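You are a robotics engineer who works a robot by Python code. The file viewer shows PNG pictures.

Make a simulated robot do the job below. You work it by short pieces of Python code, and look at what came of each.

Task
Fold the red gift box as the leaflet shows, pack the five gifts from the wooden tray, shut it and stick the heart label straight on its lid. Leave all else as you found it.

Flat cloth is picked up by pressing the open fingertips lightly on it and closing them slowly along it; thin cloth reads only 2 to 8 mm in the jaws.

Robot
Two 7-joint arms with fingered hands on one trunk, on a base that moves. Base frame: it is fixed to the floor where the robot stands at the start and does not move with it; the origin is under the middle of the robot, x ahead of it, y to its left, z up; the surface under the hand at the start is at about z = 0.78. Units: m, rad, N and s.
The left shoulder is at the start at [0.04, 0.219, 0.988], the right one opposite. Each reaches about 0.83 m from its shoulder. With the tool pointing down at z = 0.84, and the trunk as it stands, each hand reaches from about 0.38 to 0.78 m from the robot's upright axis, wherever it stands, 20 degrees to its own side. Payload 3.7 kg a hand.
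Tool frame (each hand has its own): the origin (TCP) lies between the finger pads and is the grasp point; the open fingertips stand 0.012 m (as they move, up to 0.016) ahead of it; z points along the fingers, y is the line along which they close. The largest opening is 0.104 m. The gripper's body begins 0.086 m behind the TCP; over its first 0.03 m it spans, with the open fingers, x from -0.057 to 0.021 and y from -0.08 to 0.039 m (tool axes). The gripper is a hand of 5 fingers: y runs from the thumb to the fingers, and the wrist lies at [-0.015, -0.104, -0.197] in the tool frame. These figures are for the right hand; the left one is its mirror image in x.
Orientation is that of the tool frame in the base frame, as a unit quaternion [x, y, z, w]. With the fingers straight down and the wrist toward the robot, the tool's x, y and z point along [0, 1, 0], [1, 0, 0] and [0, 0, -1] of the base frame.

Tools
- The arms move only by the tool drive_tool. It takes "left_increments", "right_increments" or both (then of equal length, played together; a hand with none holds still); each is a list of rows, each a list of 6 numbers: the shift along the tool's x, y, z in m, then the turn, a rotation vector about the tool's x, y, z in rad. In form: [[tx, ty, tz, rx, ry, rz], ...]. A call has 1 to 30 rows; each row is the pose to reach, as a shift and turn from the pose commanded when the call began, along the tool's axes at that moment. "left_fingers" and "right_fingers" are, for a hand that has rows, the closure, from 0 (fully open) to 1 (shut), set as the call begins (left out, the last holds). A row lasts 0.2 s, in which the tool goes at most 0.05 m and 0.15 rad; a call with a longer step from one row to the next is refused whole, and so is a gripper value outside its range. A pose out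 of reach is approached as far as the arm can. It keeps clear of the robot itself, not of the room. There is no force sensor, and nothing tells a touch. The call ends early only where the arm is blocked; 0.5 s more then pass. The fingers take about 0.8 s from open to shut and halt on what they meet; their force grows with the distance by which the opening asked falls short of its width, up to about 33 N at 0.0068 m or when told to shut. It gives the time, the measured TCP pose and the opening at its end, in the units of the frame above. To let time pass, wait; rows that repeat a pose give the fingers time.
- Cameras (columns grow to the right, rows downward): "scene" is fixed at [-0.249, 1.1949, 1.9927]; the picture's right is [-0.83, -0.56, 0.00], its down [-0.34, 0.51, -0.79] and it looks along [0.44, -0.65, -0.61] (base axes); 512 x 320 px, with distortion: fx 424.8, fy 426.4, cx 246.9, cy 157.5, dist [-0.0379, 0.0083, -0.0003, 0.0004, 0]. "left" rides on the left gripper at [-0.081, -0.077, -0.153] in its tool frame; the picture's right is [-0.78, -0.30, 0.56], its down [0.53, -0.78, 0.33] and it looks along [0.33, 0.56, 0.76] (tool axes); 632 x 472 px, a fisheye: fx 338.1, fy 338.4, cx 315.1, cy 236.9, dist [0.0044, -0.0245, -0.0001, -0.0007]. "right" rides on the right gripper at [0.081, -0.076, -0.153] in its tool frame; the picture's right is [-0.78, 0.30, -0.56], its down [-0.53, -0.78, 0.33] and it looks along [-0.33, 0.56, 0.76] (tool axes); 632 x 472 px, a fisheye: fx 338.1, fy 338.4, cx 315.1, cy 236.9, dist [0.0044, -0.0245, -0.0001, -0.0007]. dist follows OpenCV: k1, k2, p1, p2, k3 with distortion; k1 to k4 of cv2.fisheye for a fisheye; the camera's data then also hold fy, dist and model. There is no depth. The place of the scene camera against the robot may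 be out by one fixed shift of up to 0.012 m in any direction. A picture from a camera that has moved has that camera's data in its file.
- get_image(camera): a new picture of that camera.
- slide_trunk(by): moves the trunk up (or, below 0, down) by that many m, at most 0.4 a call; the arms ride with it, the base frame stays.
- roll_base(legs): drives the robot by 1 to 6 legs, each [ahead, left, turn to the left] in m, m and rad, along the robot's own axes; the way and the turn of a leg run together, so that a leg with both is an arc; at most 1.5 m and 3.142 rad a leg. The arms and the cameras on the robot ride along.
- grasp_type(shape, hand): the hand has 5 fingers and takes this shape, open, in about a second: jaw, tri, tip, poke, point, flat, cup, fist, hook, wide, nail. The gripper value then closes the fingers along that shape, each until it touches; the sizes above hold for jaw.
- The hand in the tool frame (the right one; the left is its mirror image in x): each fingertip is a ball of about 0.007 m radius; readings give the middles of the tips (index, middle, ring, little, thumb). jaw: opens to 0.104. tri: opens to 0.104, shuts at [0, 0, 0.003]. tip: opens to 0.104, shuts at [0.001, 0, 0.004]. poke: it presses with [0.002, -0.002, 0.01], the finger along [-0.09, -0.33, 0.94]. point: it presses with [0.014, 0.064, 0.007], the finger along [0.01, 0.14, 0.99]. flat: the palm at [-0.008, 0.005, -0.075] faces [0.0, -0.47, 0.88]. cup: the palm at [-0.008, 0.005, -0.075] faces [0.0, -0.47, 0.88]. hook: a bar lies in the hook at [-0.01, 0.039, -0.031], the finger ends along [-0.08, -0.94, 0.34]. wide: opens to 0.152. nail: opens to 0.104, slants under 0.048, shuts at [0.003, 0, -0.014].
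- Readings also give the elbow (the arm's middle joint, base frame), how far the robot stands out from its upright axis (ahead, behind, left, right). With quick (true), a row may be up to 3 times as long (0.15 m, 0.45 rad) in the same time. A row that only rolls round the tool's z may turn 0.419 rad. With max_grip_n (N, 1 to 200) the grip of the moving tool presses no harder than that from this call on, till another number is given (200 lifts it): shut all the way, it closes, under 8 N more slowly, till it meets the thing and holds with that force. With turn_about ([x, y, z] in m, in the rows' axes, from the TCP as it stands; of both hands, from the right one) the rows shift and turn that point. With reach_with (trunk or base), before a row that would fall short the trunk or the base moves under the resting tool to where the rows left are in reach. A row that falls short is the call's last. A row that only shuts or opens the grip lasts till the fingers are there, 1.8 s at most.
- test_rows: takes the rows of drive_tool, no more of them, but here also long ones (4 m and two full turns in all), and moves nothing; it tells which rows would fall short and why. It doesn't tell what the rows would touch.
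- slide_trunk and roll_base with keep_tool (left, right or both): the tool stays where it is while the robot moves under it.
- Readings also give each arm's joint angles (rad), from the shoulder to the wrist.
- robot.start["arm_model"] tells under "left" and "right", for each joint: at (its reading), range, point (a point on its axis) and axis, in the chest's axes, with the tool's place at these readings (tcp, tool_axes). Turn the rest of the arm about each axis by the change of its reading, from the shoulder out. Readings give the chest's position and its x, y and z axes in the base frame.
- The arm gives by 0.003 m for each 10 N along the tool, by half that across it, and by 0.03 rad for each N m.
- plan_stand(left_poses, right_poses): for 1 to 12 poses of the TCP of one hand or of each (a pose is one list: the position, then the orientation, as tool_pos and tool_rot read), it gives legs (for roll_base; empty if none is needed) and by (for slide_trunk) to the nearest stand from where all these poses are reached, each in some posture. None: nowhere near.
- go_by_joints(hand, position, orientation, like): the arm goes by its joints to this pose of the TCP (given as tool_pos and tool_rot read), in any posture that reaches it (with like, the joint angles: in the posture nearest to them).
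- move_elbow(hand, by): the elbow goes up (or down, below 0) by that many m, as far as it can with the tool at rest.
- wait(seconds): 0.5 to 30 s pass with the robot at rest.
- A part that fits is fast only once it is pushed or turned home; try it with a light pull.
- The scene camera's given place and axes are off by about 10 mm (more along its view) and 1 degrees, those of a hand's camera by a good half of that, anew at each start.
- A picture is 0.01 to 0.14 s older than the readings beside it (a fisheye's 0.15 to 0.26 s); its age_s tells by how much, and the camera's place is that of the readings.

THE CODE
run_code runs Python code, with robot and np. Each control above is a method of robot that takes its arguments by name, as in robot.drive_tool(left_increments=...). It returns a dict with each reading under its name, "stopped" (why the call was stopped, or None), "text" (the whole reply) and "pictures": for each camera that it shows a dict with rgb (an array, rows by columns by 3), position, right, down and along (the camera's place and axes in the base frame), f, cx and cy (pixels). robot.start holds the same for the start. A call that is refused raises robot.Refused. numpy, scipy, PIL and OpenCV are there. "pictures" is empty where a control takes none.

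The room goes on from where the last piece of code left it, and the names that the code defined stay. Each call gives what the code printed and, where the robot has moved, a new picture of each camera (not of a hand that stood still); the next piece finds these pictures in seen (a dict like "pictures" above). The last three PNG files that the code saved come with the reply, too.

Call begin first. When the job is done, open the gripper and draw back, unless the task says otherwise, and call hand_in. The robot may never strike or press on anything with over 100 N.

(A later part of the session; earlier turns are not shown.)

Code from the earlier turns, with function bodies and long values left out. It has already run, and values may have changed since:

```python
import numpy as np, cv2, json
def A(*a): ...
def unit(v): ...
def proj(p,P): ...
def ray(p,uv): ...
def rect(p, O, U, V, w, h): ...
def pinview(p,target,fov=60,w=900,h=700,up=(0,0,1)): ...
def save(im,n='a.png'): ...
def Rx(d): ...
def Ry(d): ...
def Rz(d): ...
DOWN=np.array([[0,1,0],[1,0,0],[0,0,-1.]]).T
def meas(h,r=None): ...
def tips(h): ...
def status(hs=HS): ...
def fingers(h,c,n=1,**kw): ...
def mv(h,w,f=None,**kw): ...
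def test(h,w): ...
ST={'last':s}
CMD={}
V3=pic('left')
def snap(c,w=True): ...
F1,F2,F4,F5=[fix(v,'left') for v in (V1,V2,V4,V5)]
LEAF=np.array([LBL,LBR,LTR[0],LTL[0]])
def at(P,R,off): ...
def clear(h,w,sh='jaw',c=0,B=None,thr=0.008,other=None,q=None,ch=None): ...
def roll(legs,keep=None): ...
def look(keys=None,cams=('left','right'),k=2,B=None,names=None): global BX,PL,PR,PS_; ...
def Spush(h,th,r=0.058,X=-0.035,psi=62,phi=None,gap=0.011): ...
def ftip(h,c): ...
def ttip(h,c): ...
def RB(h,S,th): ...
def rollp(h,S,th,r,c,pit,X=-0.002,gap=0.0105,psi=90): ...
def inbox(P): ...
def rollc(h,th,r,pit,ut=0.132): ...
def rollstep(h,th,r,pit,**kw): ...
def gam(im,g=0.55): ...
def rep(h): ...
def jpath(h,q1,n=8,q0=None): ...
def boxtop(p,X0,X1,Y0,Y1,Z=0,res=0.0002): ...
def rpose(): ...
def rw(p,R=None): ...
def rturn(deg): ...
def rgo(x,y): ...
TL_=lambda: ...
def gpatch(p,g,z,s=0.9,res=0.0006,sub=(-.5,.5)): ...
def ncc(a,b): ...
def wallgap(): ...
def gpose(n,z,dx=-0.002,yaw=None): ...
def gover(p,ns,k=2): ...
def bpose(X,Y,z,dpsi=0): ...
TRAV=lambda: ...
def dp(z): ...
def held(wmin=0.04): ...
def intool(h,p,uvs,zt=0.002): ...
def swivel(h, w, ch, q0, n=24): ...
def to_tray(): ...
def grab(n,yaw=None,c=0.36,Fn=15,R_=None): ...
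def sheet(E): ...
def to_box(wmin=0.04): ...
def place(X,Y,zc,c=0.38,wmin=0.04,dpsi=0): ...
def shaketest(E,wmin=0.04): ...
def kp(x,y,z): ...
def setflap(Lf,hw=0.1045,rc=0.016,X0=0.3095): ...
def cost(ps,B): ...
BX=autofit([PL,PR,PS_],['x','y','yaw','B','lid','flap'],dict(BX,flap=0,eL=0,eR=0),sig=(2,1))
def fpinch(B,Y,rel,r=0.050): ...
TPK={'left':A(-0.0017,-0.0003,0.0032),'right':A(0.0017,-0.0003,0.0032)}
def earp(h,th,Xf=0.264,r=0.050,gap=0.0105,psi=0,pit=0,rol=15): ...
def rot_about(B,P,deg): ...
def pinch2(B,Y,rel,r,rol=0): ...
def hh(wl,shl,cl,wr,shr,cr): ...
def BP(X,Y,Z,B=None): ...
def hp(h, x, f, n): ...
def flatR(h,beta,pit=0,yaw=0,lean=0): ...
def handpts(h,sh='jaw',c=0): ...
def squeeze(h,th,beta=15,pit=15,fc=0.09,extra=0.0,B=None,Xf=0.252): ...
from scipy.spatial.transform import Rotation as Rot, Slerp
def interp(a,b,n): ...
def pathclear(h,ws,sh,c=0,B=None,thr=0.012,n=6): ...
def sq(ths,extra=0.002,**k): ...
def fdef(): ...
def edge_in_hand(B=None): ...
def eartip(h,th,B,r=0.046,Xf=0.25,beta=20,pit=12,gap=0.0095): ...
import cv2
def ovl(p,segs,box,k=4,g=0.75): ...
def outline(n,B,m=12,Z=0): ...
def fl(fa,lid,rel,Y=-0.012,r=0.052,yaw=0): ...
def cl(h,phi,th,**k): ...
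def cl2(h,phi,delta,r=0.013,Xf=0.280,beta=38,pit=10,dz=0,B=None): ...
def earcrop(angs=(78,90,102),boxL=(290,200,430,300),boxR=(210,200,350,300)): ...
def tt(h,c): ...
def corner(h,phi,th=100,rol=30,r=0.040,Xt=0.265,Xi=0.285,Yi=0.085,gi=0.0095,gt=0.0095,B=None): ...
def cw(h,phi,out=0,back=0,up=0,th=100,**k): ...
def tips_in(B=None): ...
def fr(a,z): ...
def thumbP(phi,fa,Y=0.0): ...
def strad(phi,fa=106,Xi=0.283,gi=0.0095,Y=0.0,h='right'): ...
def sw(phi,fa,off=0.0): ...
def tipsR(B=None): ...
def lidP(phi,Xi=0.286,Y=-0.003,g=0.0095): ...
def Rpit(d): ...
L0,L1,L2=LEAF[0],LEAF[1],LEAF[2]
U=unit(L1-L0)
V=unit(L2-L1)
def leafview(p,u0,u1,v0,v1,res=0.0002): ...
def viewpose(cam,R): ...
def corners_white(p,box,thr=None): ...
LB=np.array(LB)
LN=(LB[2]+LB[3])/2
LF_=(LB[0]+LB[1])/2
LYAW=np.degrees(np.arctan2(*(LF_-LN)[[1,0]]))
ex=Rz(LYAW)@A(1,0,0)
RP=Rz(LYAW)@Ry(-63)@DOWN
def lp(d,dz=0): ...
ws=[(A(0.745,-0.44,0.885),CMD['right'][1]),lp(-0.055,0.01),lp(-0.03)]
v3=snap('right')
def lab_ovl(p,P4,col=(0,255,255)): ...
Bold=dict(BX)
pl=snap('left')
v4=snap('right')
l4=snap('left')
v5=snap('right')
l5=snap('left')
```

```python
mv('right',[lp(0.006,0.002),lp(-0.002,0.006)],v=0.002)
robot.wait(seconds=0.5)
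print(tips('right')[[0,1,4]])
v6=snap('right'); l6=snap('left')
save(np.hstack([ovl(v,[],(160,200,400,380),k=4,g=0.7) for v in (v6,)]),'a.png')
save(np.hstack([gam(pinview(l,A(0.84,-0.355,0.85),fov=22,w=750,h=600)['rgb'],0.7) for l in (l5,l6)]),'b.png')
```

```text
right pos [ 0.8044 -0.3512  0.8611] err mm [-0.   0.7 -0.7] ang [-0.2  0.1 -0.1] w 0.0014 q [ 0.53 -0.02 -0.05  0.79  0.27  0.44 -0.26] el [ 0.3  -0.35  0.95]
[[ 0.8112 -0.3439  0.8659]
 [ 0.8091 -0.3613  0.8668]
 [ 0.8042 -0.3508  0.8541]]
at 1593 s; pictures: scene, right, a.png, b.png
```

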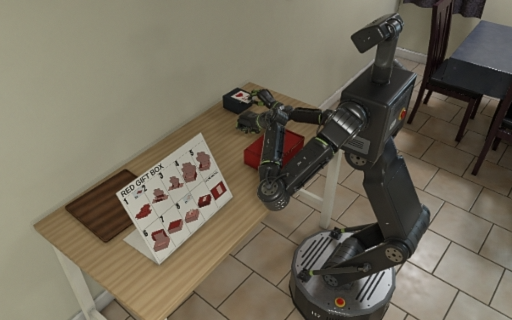

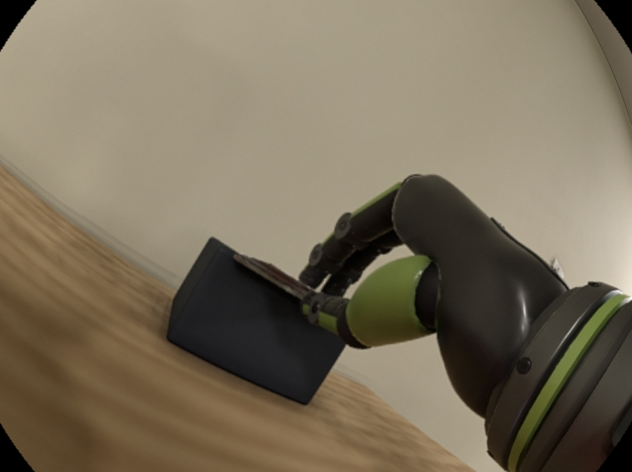

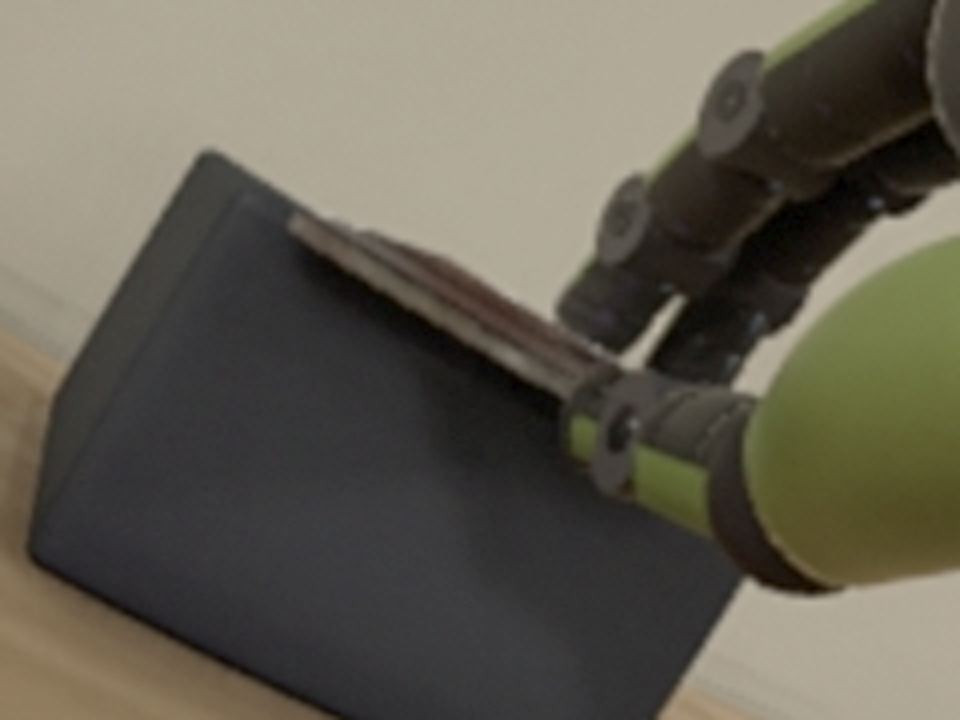

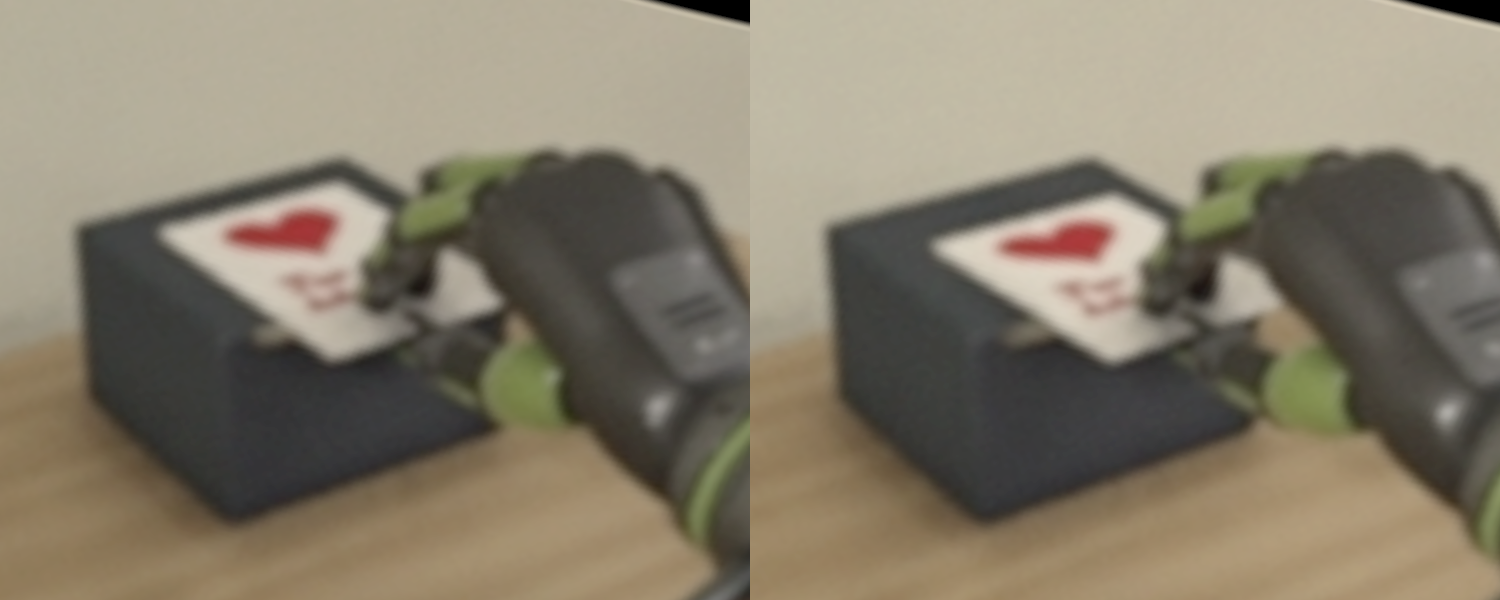

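```python
mv('right',[lp(-0.008,0.025),lp(-0.015,0.05),lp(-0.025,0.08)],v=0.005)
robot.wait(seconds=0.8)
print(tips('right')[[0,1,4]])
v7=snap('right'); l7=snap('left')
save(np.hstack([ovl(v,[],(160,200,400,380),k=4,g=0.7) for v in (v7,)]),'a.png')
save(np.hstack([gam(pinview(l,A(0.83,-0.355,0.89),fov=28,w=900,h=750)['rgb'],0.7) for l in (l7,)]),'b.png')
```

```text
right pos [ 0.7823 -0.3497  0.9353] err mm [ 0.8 -0.1 -0.5] ang [-0.1  0.2 -0. ] w 0.0006 q [ 0.39 -0.06  0.01  1.26  0.58  0.11 -0.65] el [ 0.26 -0.33  0.93]
[[ 0.7891 -0.3424  0.94  ]
 [ 0.7866 -0.3598  0.9395]
 [ 0.7819 -0.3494  0.9301]]
at 1599 s; pictures: scene, right, a.png, b.png
```

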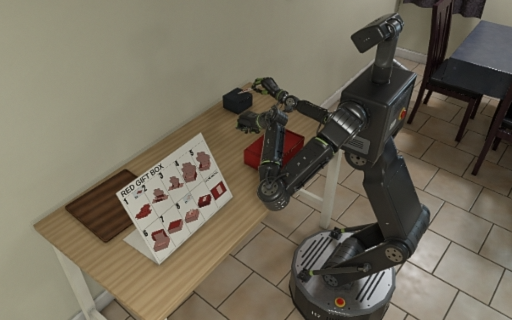

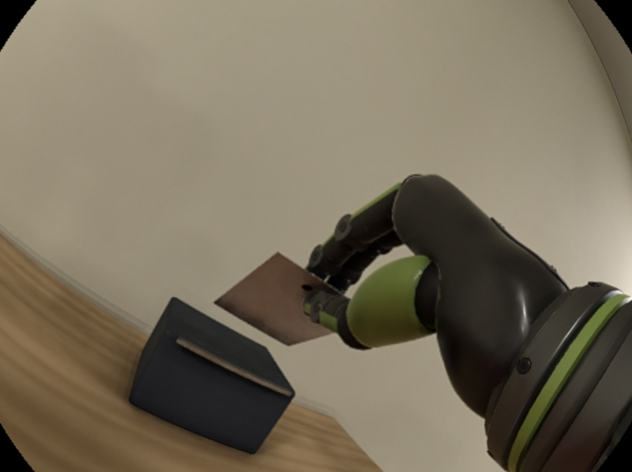

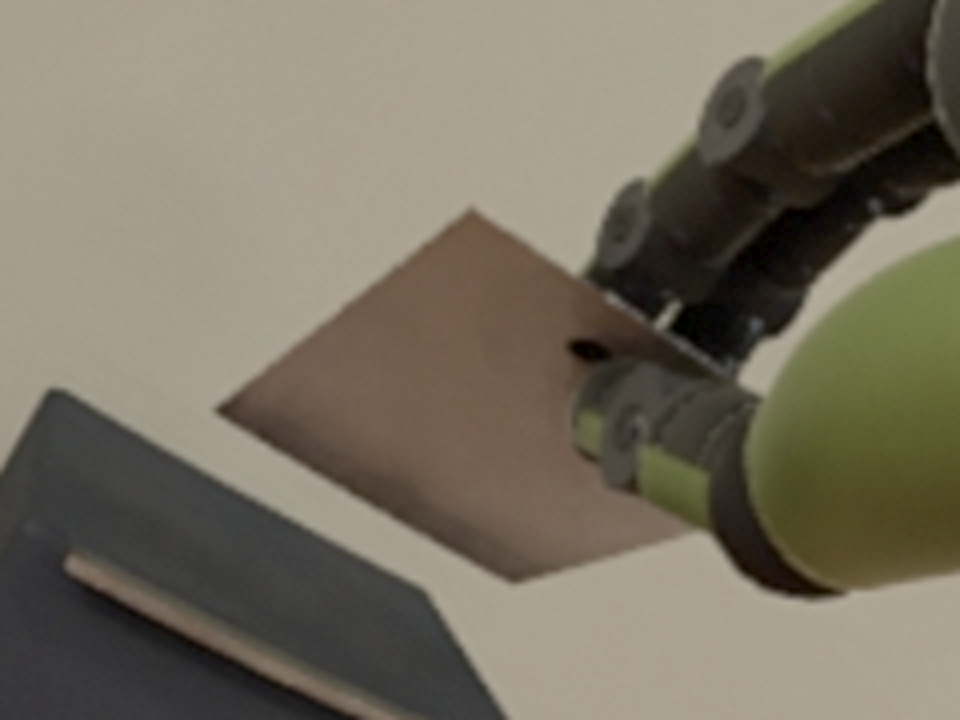

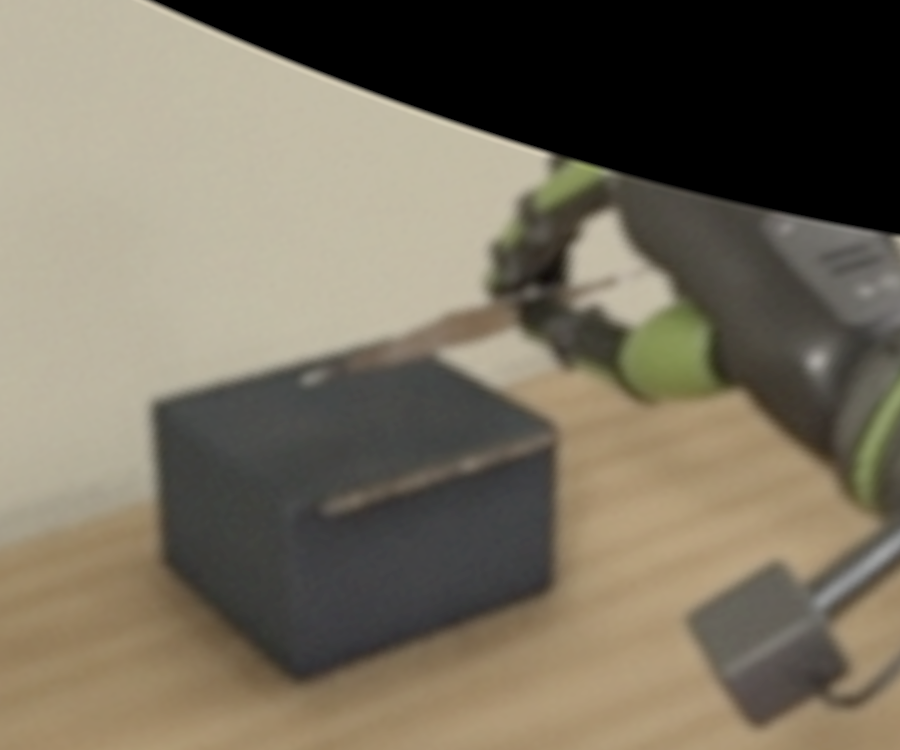

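```python
from scipy.optimize import least_squares
from scipy.ndimage import map_coordinates, gaussian_filter
LW,LL=0.0765,0.1125
def labcorn(p,R): # far-left, far-right, near-right, near-left ; p = centre of near edge
    return np.array([p+R@A(LL,LW/2,0),p+R@A(LL,-LW/2,0),p+R@A(0,-LW/2,0),p+R@A(0,LW/2,0)])
def cp(u,v,box=(160,200),k=4): return ((u+0.5)/k-0.5+box[0],(v+0.5)/k-0.5+box[1])
def rayd(p,uv):
    r=ray(p,uv); r=r[1] if isinstance(r,tuple) else r
    return unit(np.ravel(r))
obs={3:cp(473,207),0:cp(216,410),1:cp(515,583)}
eobs=[((1,2),cp(698,531)),((2,3),cp(724,375))]
pm,Rm=meas('right')[:2]
def res(x):
    R=Rm@Rot.from_rotvec(x[3:]).as_matrix()@RL0; p=pm+Rm@x[:3]; C=labcorn(p,R); o=[]
    for i,uv in obs.items(): o+=list(np.ravel(proj(v7,C[i]))[:2]-A(*uv,0)[:2])
    c=np.array(v7['position'])
    for (i,j),uv in eobs: o.append(338*unit(np.cross(C[i]-c,C[j]-c))@rayd(v7,uv))
    return np.array(o)
RL0=np.c_[A(0,0,1),A(1,0,0),A(0,1,0)]
s=least_squares(res,[0,0,-0.01,0,0,0]); print(np.round(s.x,4),np.round(s.fun,2))
LT=(s.x[:3],Rot.from_rotvec(s.x[3:]).as_matrix()@RL0)
Rw=Rm@LT[1]; pw=pm+Rm@LT[0]
print('world near',pw,'long axis',Rw[:,0],'cross axis',Rw[:,1])
print('tips in label',np.round((tips('right')[[0,1,4]]-pw)@Rw*1000,1))
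C=labcorn(pw,Rw)
a=ovl(v7,[lab_ovl(v7,C)],(190,230,370,370),k=6,g=0.7)
pl7=pinview(l7,A(0.83,-0.355,0.89),fov=28,w=900,h=840)
b=ovl(pl7,[lab_ovl(pl7,C)],(0,0,900,840),k=1,g=0.7)
save(np.hstack([a,b]),'a.png')
```

```text
[-0.0034  0.0032 -0.0039  0.0731 -0.0222  0.0413] [ 0.02  0.12 -0.1  -0.21  0.15  0.31  0.24 -0.01]
world near [ 0.78  -0.353  0.94 ] long axis [ 0.8467 -0.1069 -0.5211] cross axis [0.1395 0.9899 0.0235]
tips in label [[ 7.1 12.1  3.7]
 [ 6.6 -5.9  3.6]
 [ 6.4  3.5 -7.7]]
at 1599 s; pictures: a.png
```

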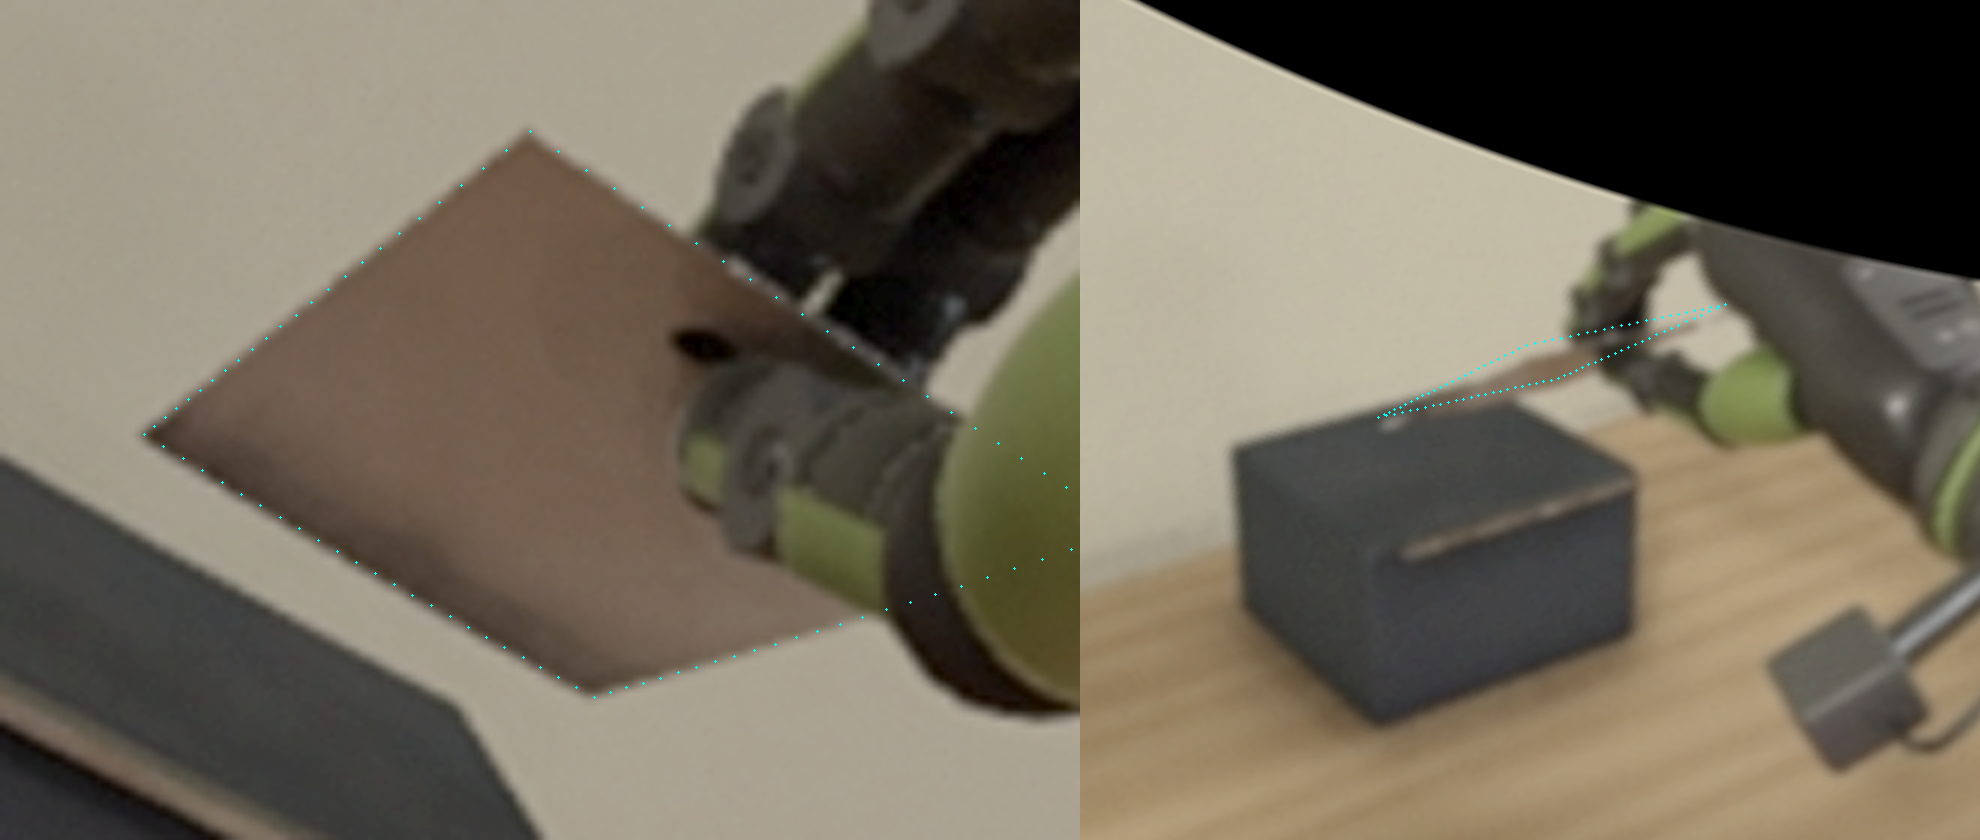

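```python
p,R=CMD['right']
mv('right',[(p+A(-0.02,0,0.045),R)],v=0.01)
roll([[-0.16,0.0,0]])
robot.wait(seconds=0.5)
status(); print(rpose())
v8=snap('right')
pm,Rm=meas('right')[:2]
C=labcorn(pm+Rm@LT[0],Rm@LT[1])
save(ovl(v8,[lab_ovl(v8,C)],(190,230,370,370),k=6,g=0.7),'a.png')
ZL=0.859
def BW(X,Y,z): 
    P=BP(X,Y,0); P[2]=z; return P
def hand_for(h_far,slope=None,dX=0,dY=0,dyaw=0,pit=63):
    """hand pose with the label's far edge h_far over the lid, label at its free slope"""
    R=Rz(BX['yaw']+dyaw)@Ry(-pit)@DOWN
    Rl=R@LT[1]
    # level the cross axis and square it to the box
    y=Rl[:,1]; yd=Rz(BX['yaw']+dyaw)@A(0,1,0)
    Q=Rot.from_rotvec(np.cross(y,yd)).as_matrix(); R=Q@R
    far=LT[0]+LT[1]@A(LL,0,0)
    return (BW(0.0572+dX,-0.0194+dY,ZL+h_far)-R@far,R)
w=hand_for(0.015); print(w[0],np.round(w[1][:,2],3),clear('right',w,'tri',1,thr=0.02))
wlow=(hand_for(0)[0]+A(-0.015,0,-0.04),w[1]); print(wlow[0],clear('right',wlow,'tri',1,thr=0.02))
print(test('right',[(w[0]+A(0,-0.05,0.04),w[1]),w,wlow])[:300])
```

```text
right pos [ 0.7628 -0.3492  0.9808] err mm [ 1.3  0.4 -0. ] ang [-0.1  0.2  0.3] w 0.0004 q [ 0.41  0.26 -0.4   1.49  1.99  0.42 -1.68] el [ 0.26 -0.43  0.93]
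robot [-0.0704, -0.1227, -0.038] None []
left pos [0.3743 0.0816 1.0203] err mm [0. 0. 0.] ang [0. 0. 0.] w 0.0002 q [ 0.42  1.05 -0.45  2.47  0.5  -1.3   0.89] el [0.07 0.36 1.07]
right pos [ 0.6007 -0.3421  0.9805] err mm [0. 0. 0.] ang [0. 0. 0.] w 0.0004 q [ 0.41  0.26 -0.4   1.48  1.99  0.41 -1.67] el [ 0.1  -0.42  0.94]
[-0.0704 -0.1227 -0.038 ]
[ 0.4711 -0.1244  0.9276] [ 0.891 -0.022 -0.454] 
[ 0.4561 -0.1244  0.8726] i-lid:9 m-lid:9 t-F:3 t-lid:0 t-flap:3
every row is in reach
right fingertips at the last pose, as now bent (base frame): [[0.462, -0.117, 0.876], [0.462, -0.134, 0.877], [0.396, -0.149, 0.899], [0.39, -0.161, 0.9], [0.456, -0.126, 0.866]]
at 1604 s; pictures: scene, right, left, a.png
```

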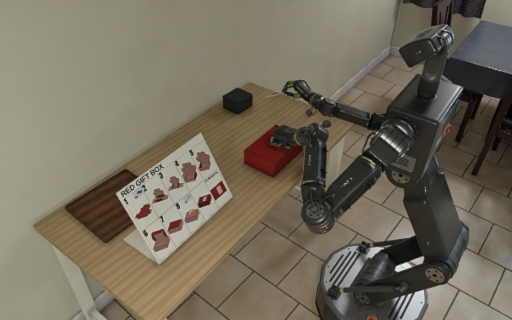

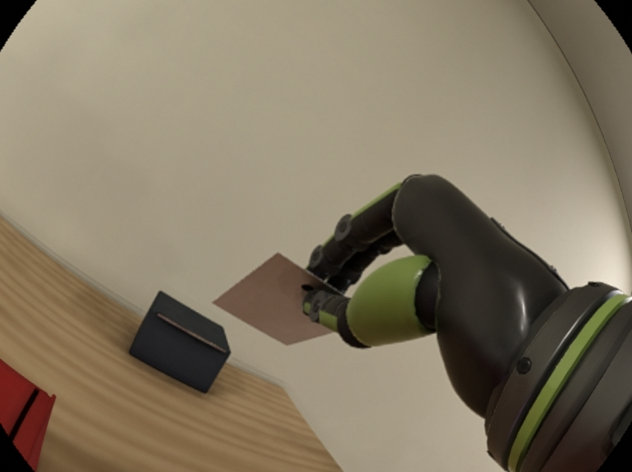

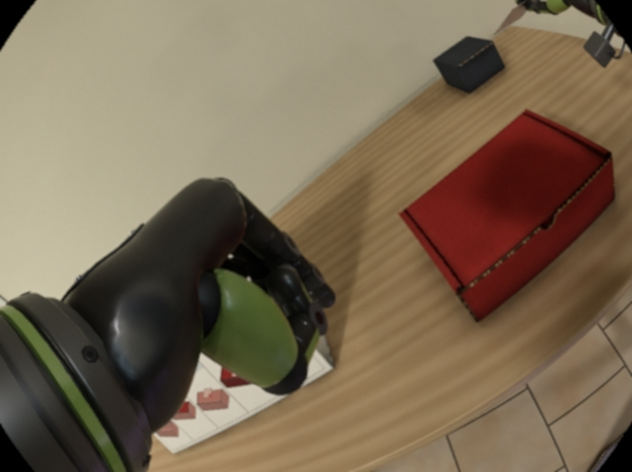

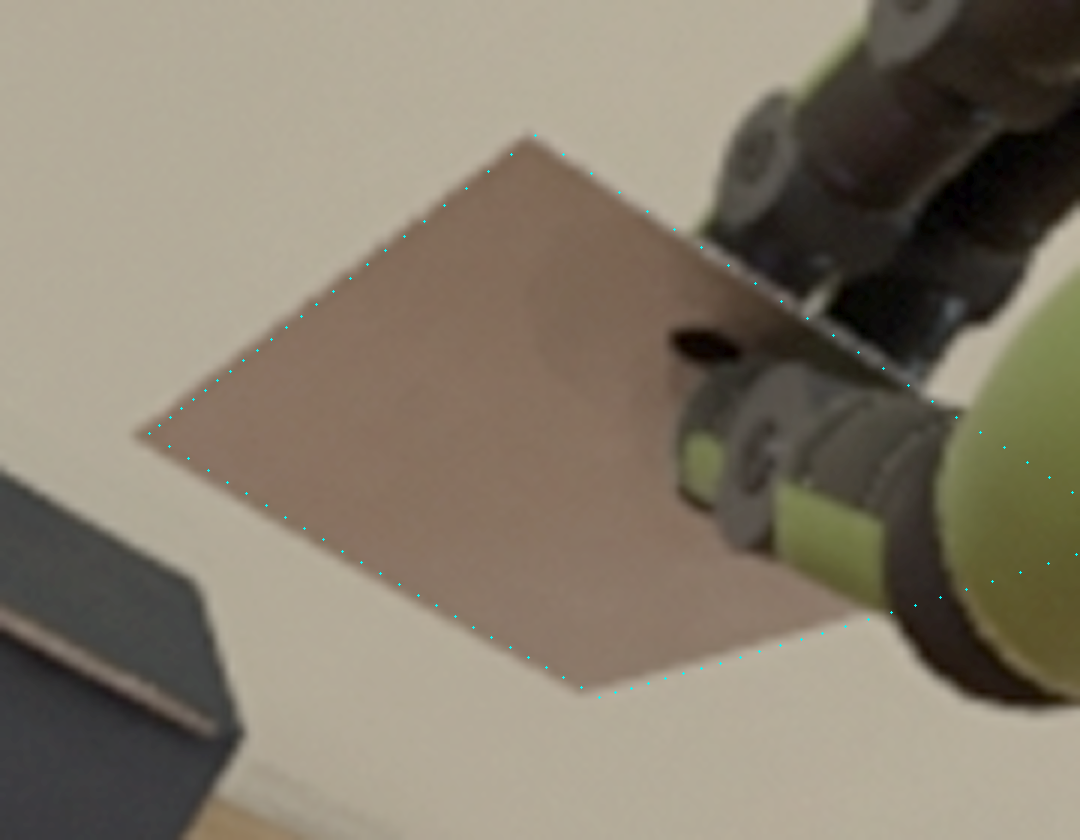

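```python
RLp=Rz(-12)@Rx(-15)@Ry(-8)@DOWN
wlv=at(BW(0.055,0.06,0.92),RLp,TPK['left'])
w=hand_for(0.02)
WL=[(A(0.47,0.04,1.0),Rz(-10)@Ry(-15)@DOWN),wlv]; WR=[(A(0.52,-0.25,0.98),w[1]),(w[0]+A(0,0,0.03),w[1]),w]
c1,c2=pathclear('left',WL,'poke',0,thr=0.015),pathclear('right',WR,'tri',1,thr=0.015)
print(c1,c2,[round(hh(wlv,'poke',0,x,'tri',1),3) for x in WR],test('left',WL)[:40])
assert not c1 and not c2
mv('left',WL,v=0.03)
mv('right',WR,v=0.012)
robot.wait(seconds=0.5)
look(keys=['x','y','yaw'])
pl=snap('left'); pr=snap('right')
def lidtop(p,z=0.858,res=0.00025,X0=-0.10,X1=0.10,Y0=-0.14,Y1=0.14):
    Rb=Rz(BX['yaw'])
    return rect(p,BW(X1,Y1,z),Rb@A(0,-res,0),Rb@A(-res,0,0),int((Y1-Y0)/res),int((X1-X0)/res))
save(gam(lidtop(pl),0.7),'c.png')
```

```text
[] [] [np.float64(0.138), np.float64(0.055), np.float64(0.079)] every row is in reach
left fingertips at
left pos [ 0.5678 -0.0513  0.9226] err mm [ 0.4 -0.5 -0.1] ang [ 0.3 -0.1 -0.2] w 0.0002 q [ 0.82  0.38 -0.7   1.42  0.63 -1.07  0.54] el [0.21 0.19 1.02]
right pos [ 0.4719 -0.1257  0.9325] err mm [ 0.8 -1.3 -0.1] ang [ 0.1 -0.3 -0.1] w 0.0 q [ 0.26  0.09 -0.9   1.61  1.7   0.87 -1.61] el [ 0.05 -0.36  0.91]
fit x=0.5100 y=-0.1110 yaw=-3.5(0.2)
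at 1615 s; pictures: scene, right, left, a.png, b.png, c.png
```

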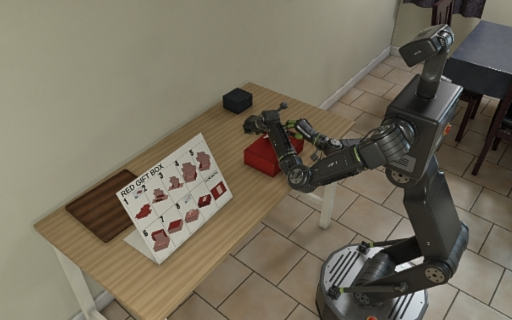

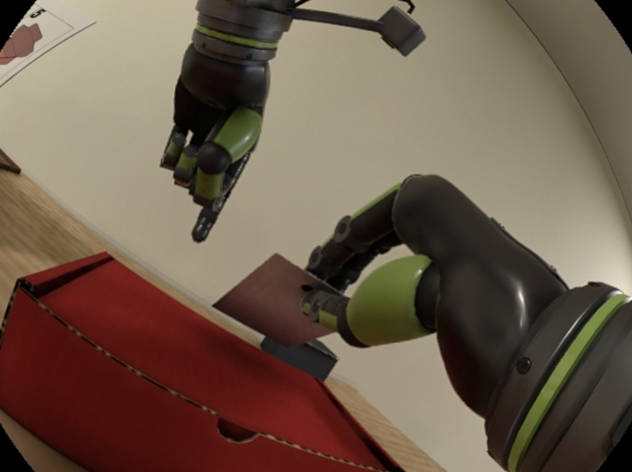

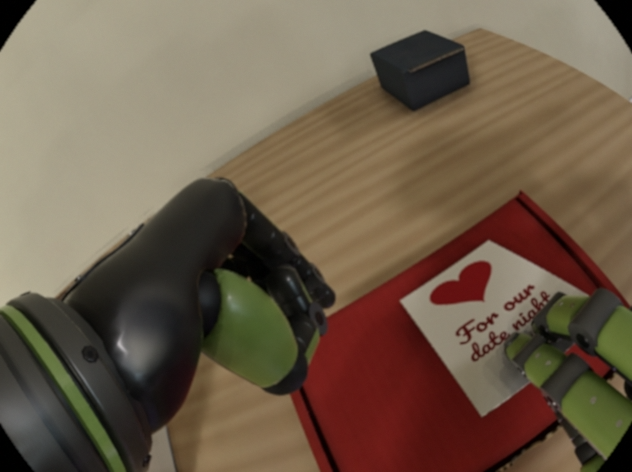

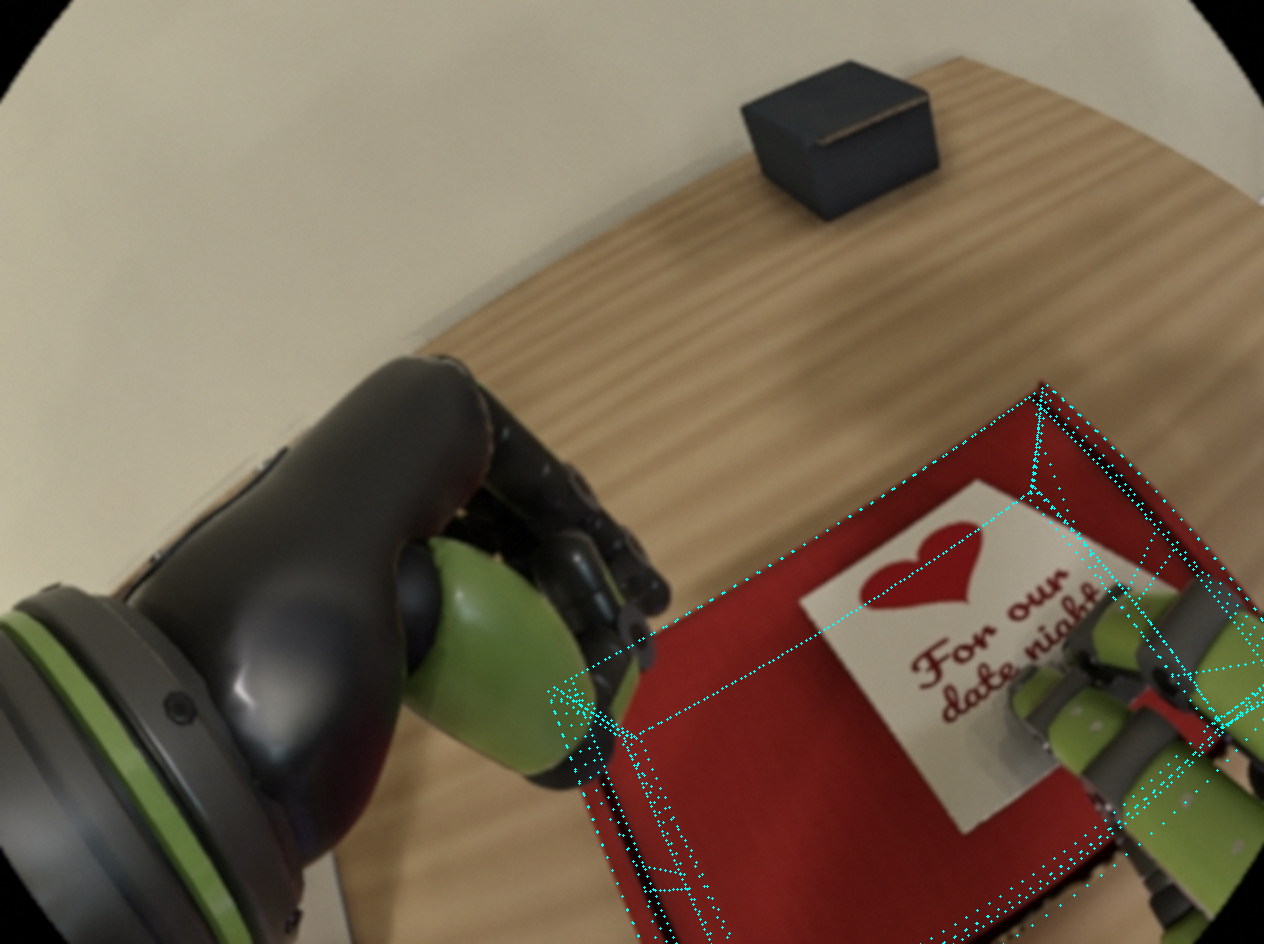

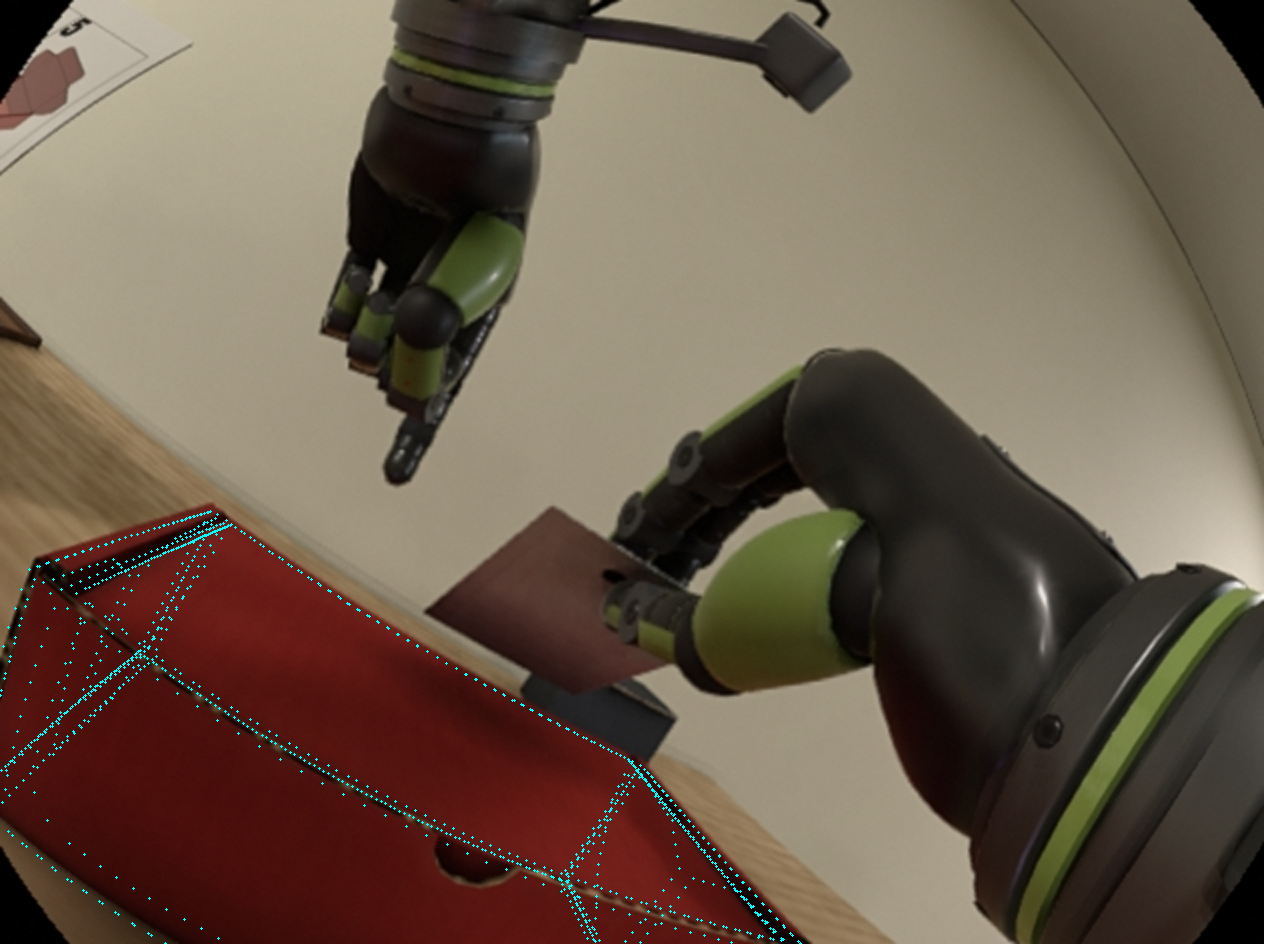

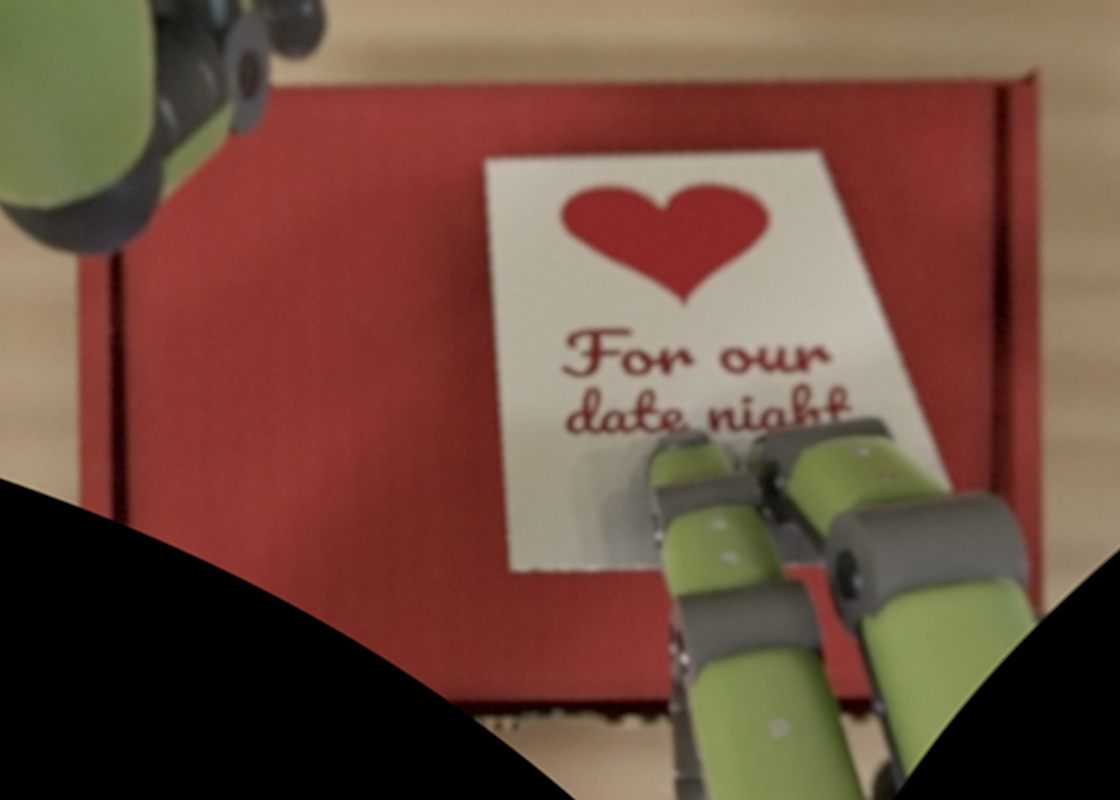

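```python
import inspect
pl=snap('left'); pr=snap('right',False); ps=snap('scene',False)
save(np.hstack([pl['rgb'],pr['rgb']]),'a.png')
save(lidtop(pl),'b.png')
save(cv2.resize(ps['rgb'],None,fx=2.5,fy=2.5,interpolation=cv2.INTER_CUBIC),'c.png')
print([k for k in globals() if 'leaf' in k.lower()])
import os; print([f for f in os.listdir('.') if f.endswith('.png')], os.getcwd())
```

```text
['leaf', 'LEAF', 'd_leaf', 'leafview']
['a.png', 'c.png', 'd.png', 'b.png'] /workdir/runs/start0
at 1615 s; pictures: scene, a.png, b.png, c.png
```

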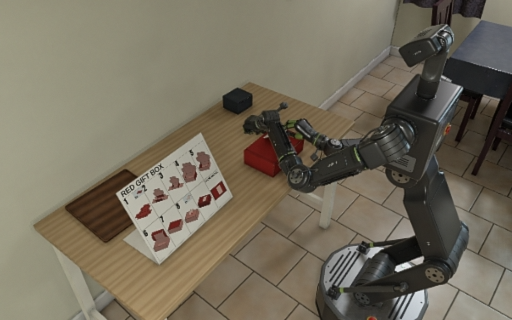

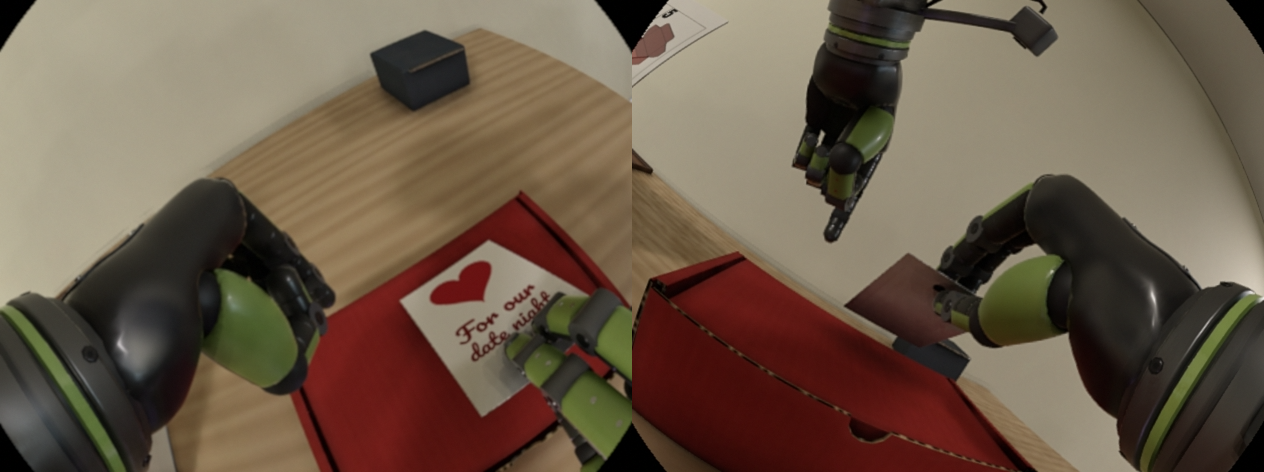

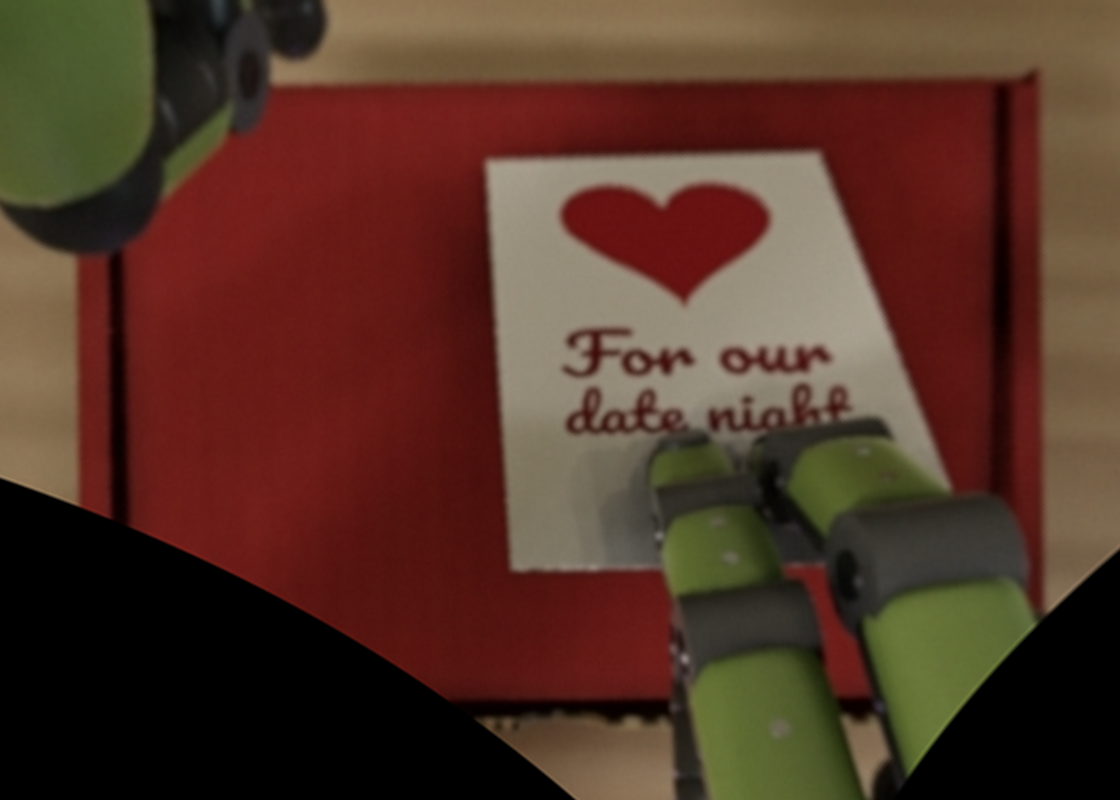

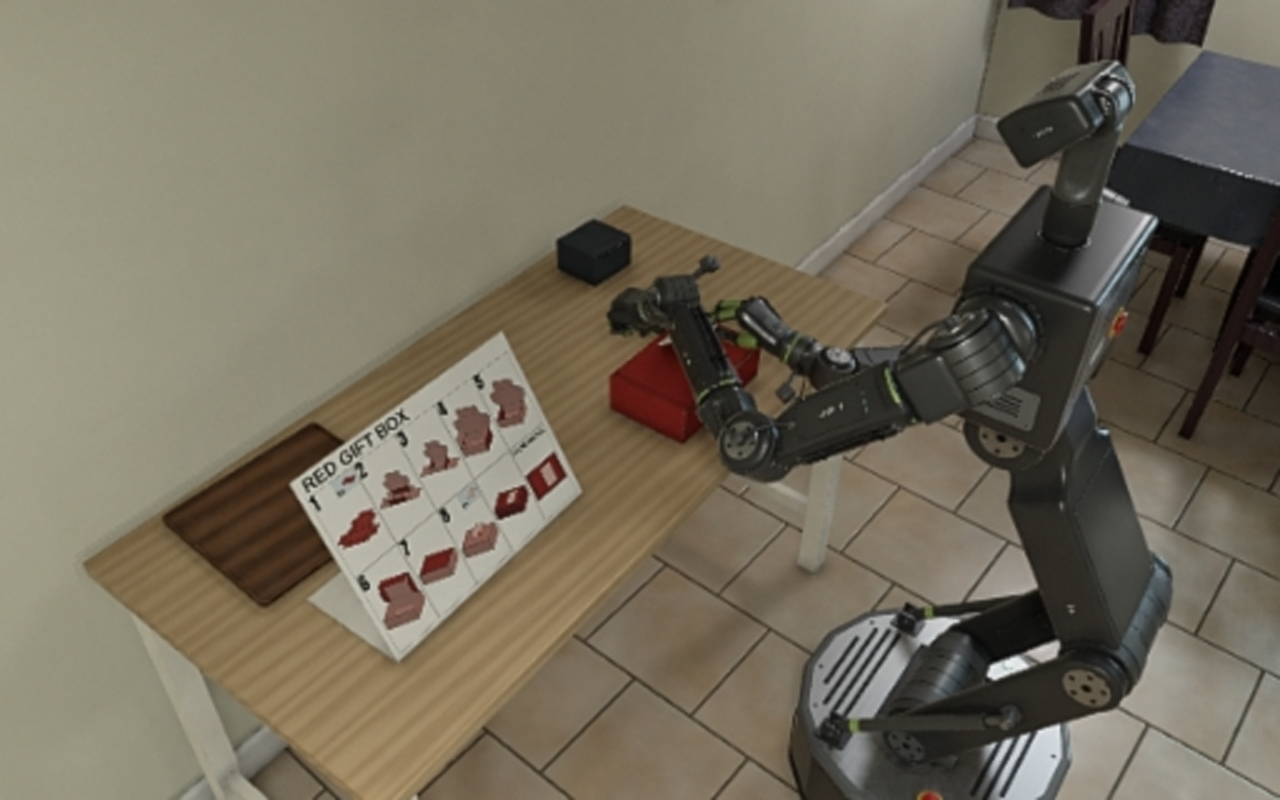

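```python
cen=LEAF.mean(0)
res=[]
for k in [k for k,v in globals().items() if isinstance(v,dict) and 'rgb' in v]:
    p=globals()[k]
    try:
        u=np.ravel(proj(p,cen)); d=np.linalg.norm(A(p['position'])-cen)
        res.append((round(d,2),k,np.round(u[:2])))
    except Exception as e: pass
res.sort(key=lambda x:x[0]); print(res[:14])
print(LEAF,L1,U,V)
```

```text
[(np.float64(0.29), 'RV0', array([ 2332., -1547.])), (np.float64(0.29), 'RV1', array([2906., -794.])), (np.float64(0.33), 'V2', array([436.,  66.])), (np.float64(0.33), 'F2', array([436.,  66.])), (np.float64(0.34), 'V3', array([244., 190.])), (np.float64(0.35), 'a1', array([-203., 3861.])), (np.float64(0.37), 'V1', array([359., 163.])), (np.float64(0.38), 'F1', array([360., 162.])), (np.float64(0.4), 'V4', array([351., 237.])), (np.float64(0.4), 'F4', array([352., 236.])), (np.float64(0.45), 'V5', array([527., 379.])), (np.float64(0.45), 'F5', array([528., 378.])), (np.float64(0.5), 'l4', array([169., 449.])), (np.float64(0.5), 'l5', array([169., 449.]))]
[[0.5273 0.6281 0.777 ]
 [0.5111 0.2134 0.777 ]
 [0.6605 0.2073 1.0395]
 [0.6787 0.6258 1.0395]] [0.5111 0.2134 0.777 ] [-0.0392 -0.9992 -0.    ] [ 0.4945 -0.0201  0.8689]
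at 1615 s; pictures: none, as the robot has not moved
```

```python
save(leafview(F2,-0.42,0.0,0.0,0.30,res=0.0004),'a.png')
save(leafview(V3,-0.2,0.0,0.0,0.14,res=0.0002),'b.png')
save(leafview(F1,-0.2,0.0,0.0,0.14,res=0.0002),'c.png')
```

```text
at 1615 s; pictures: a.png, b.png, c.png
```

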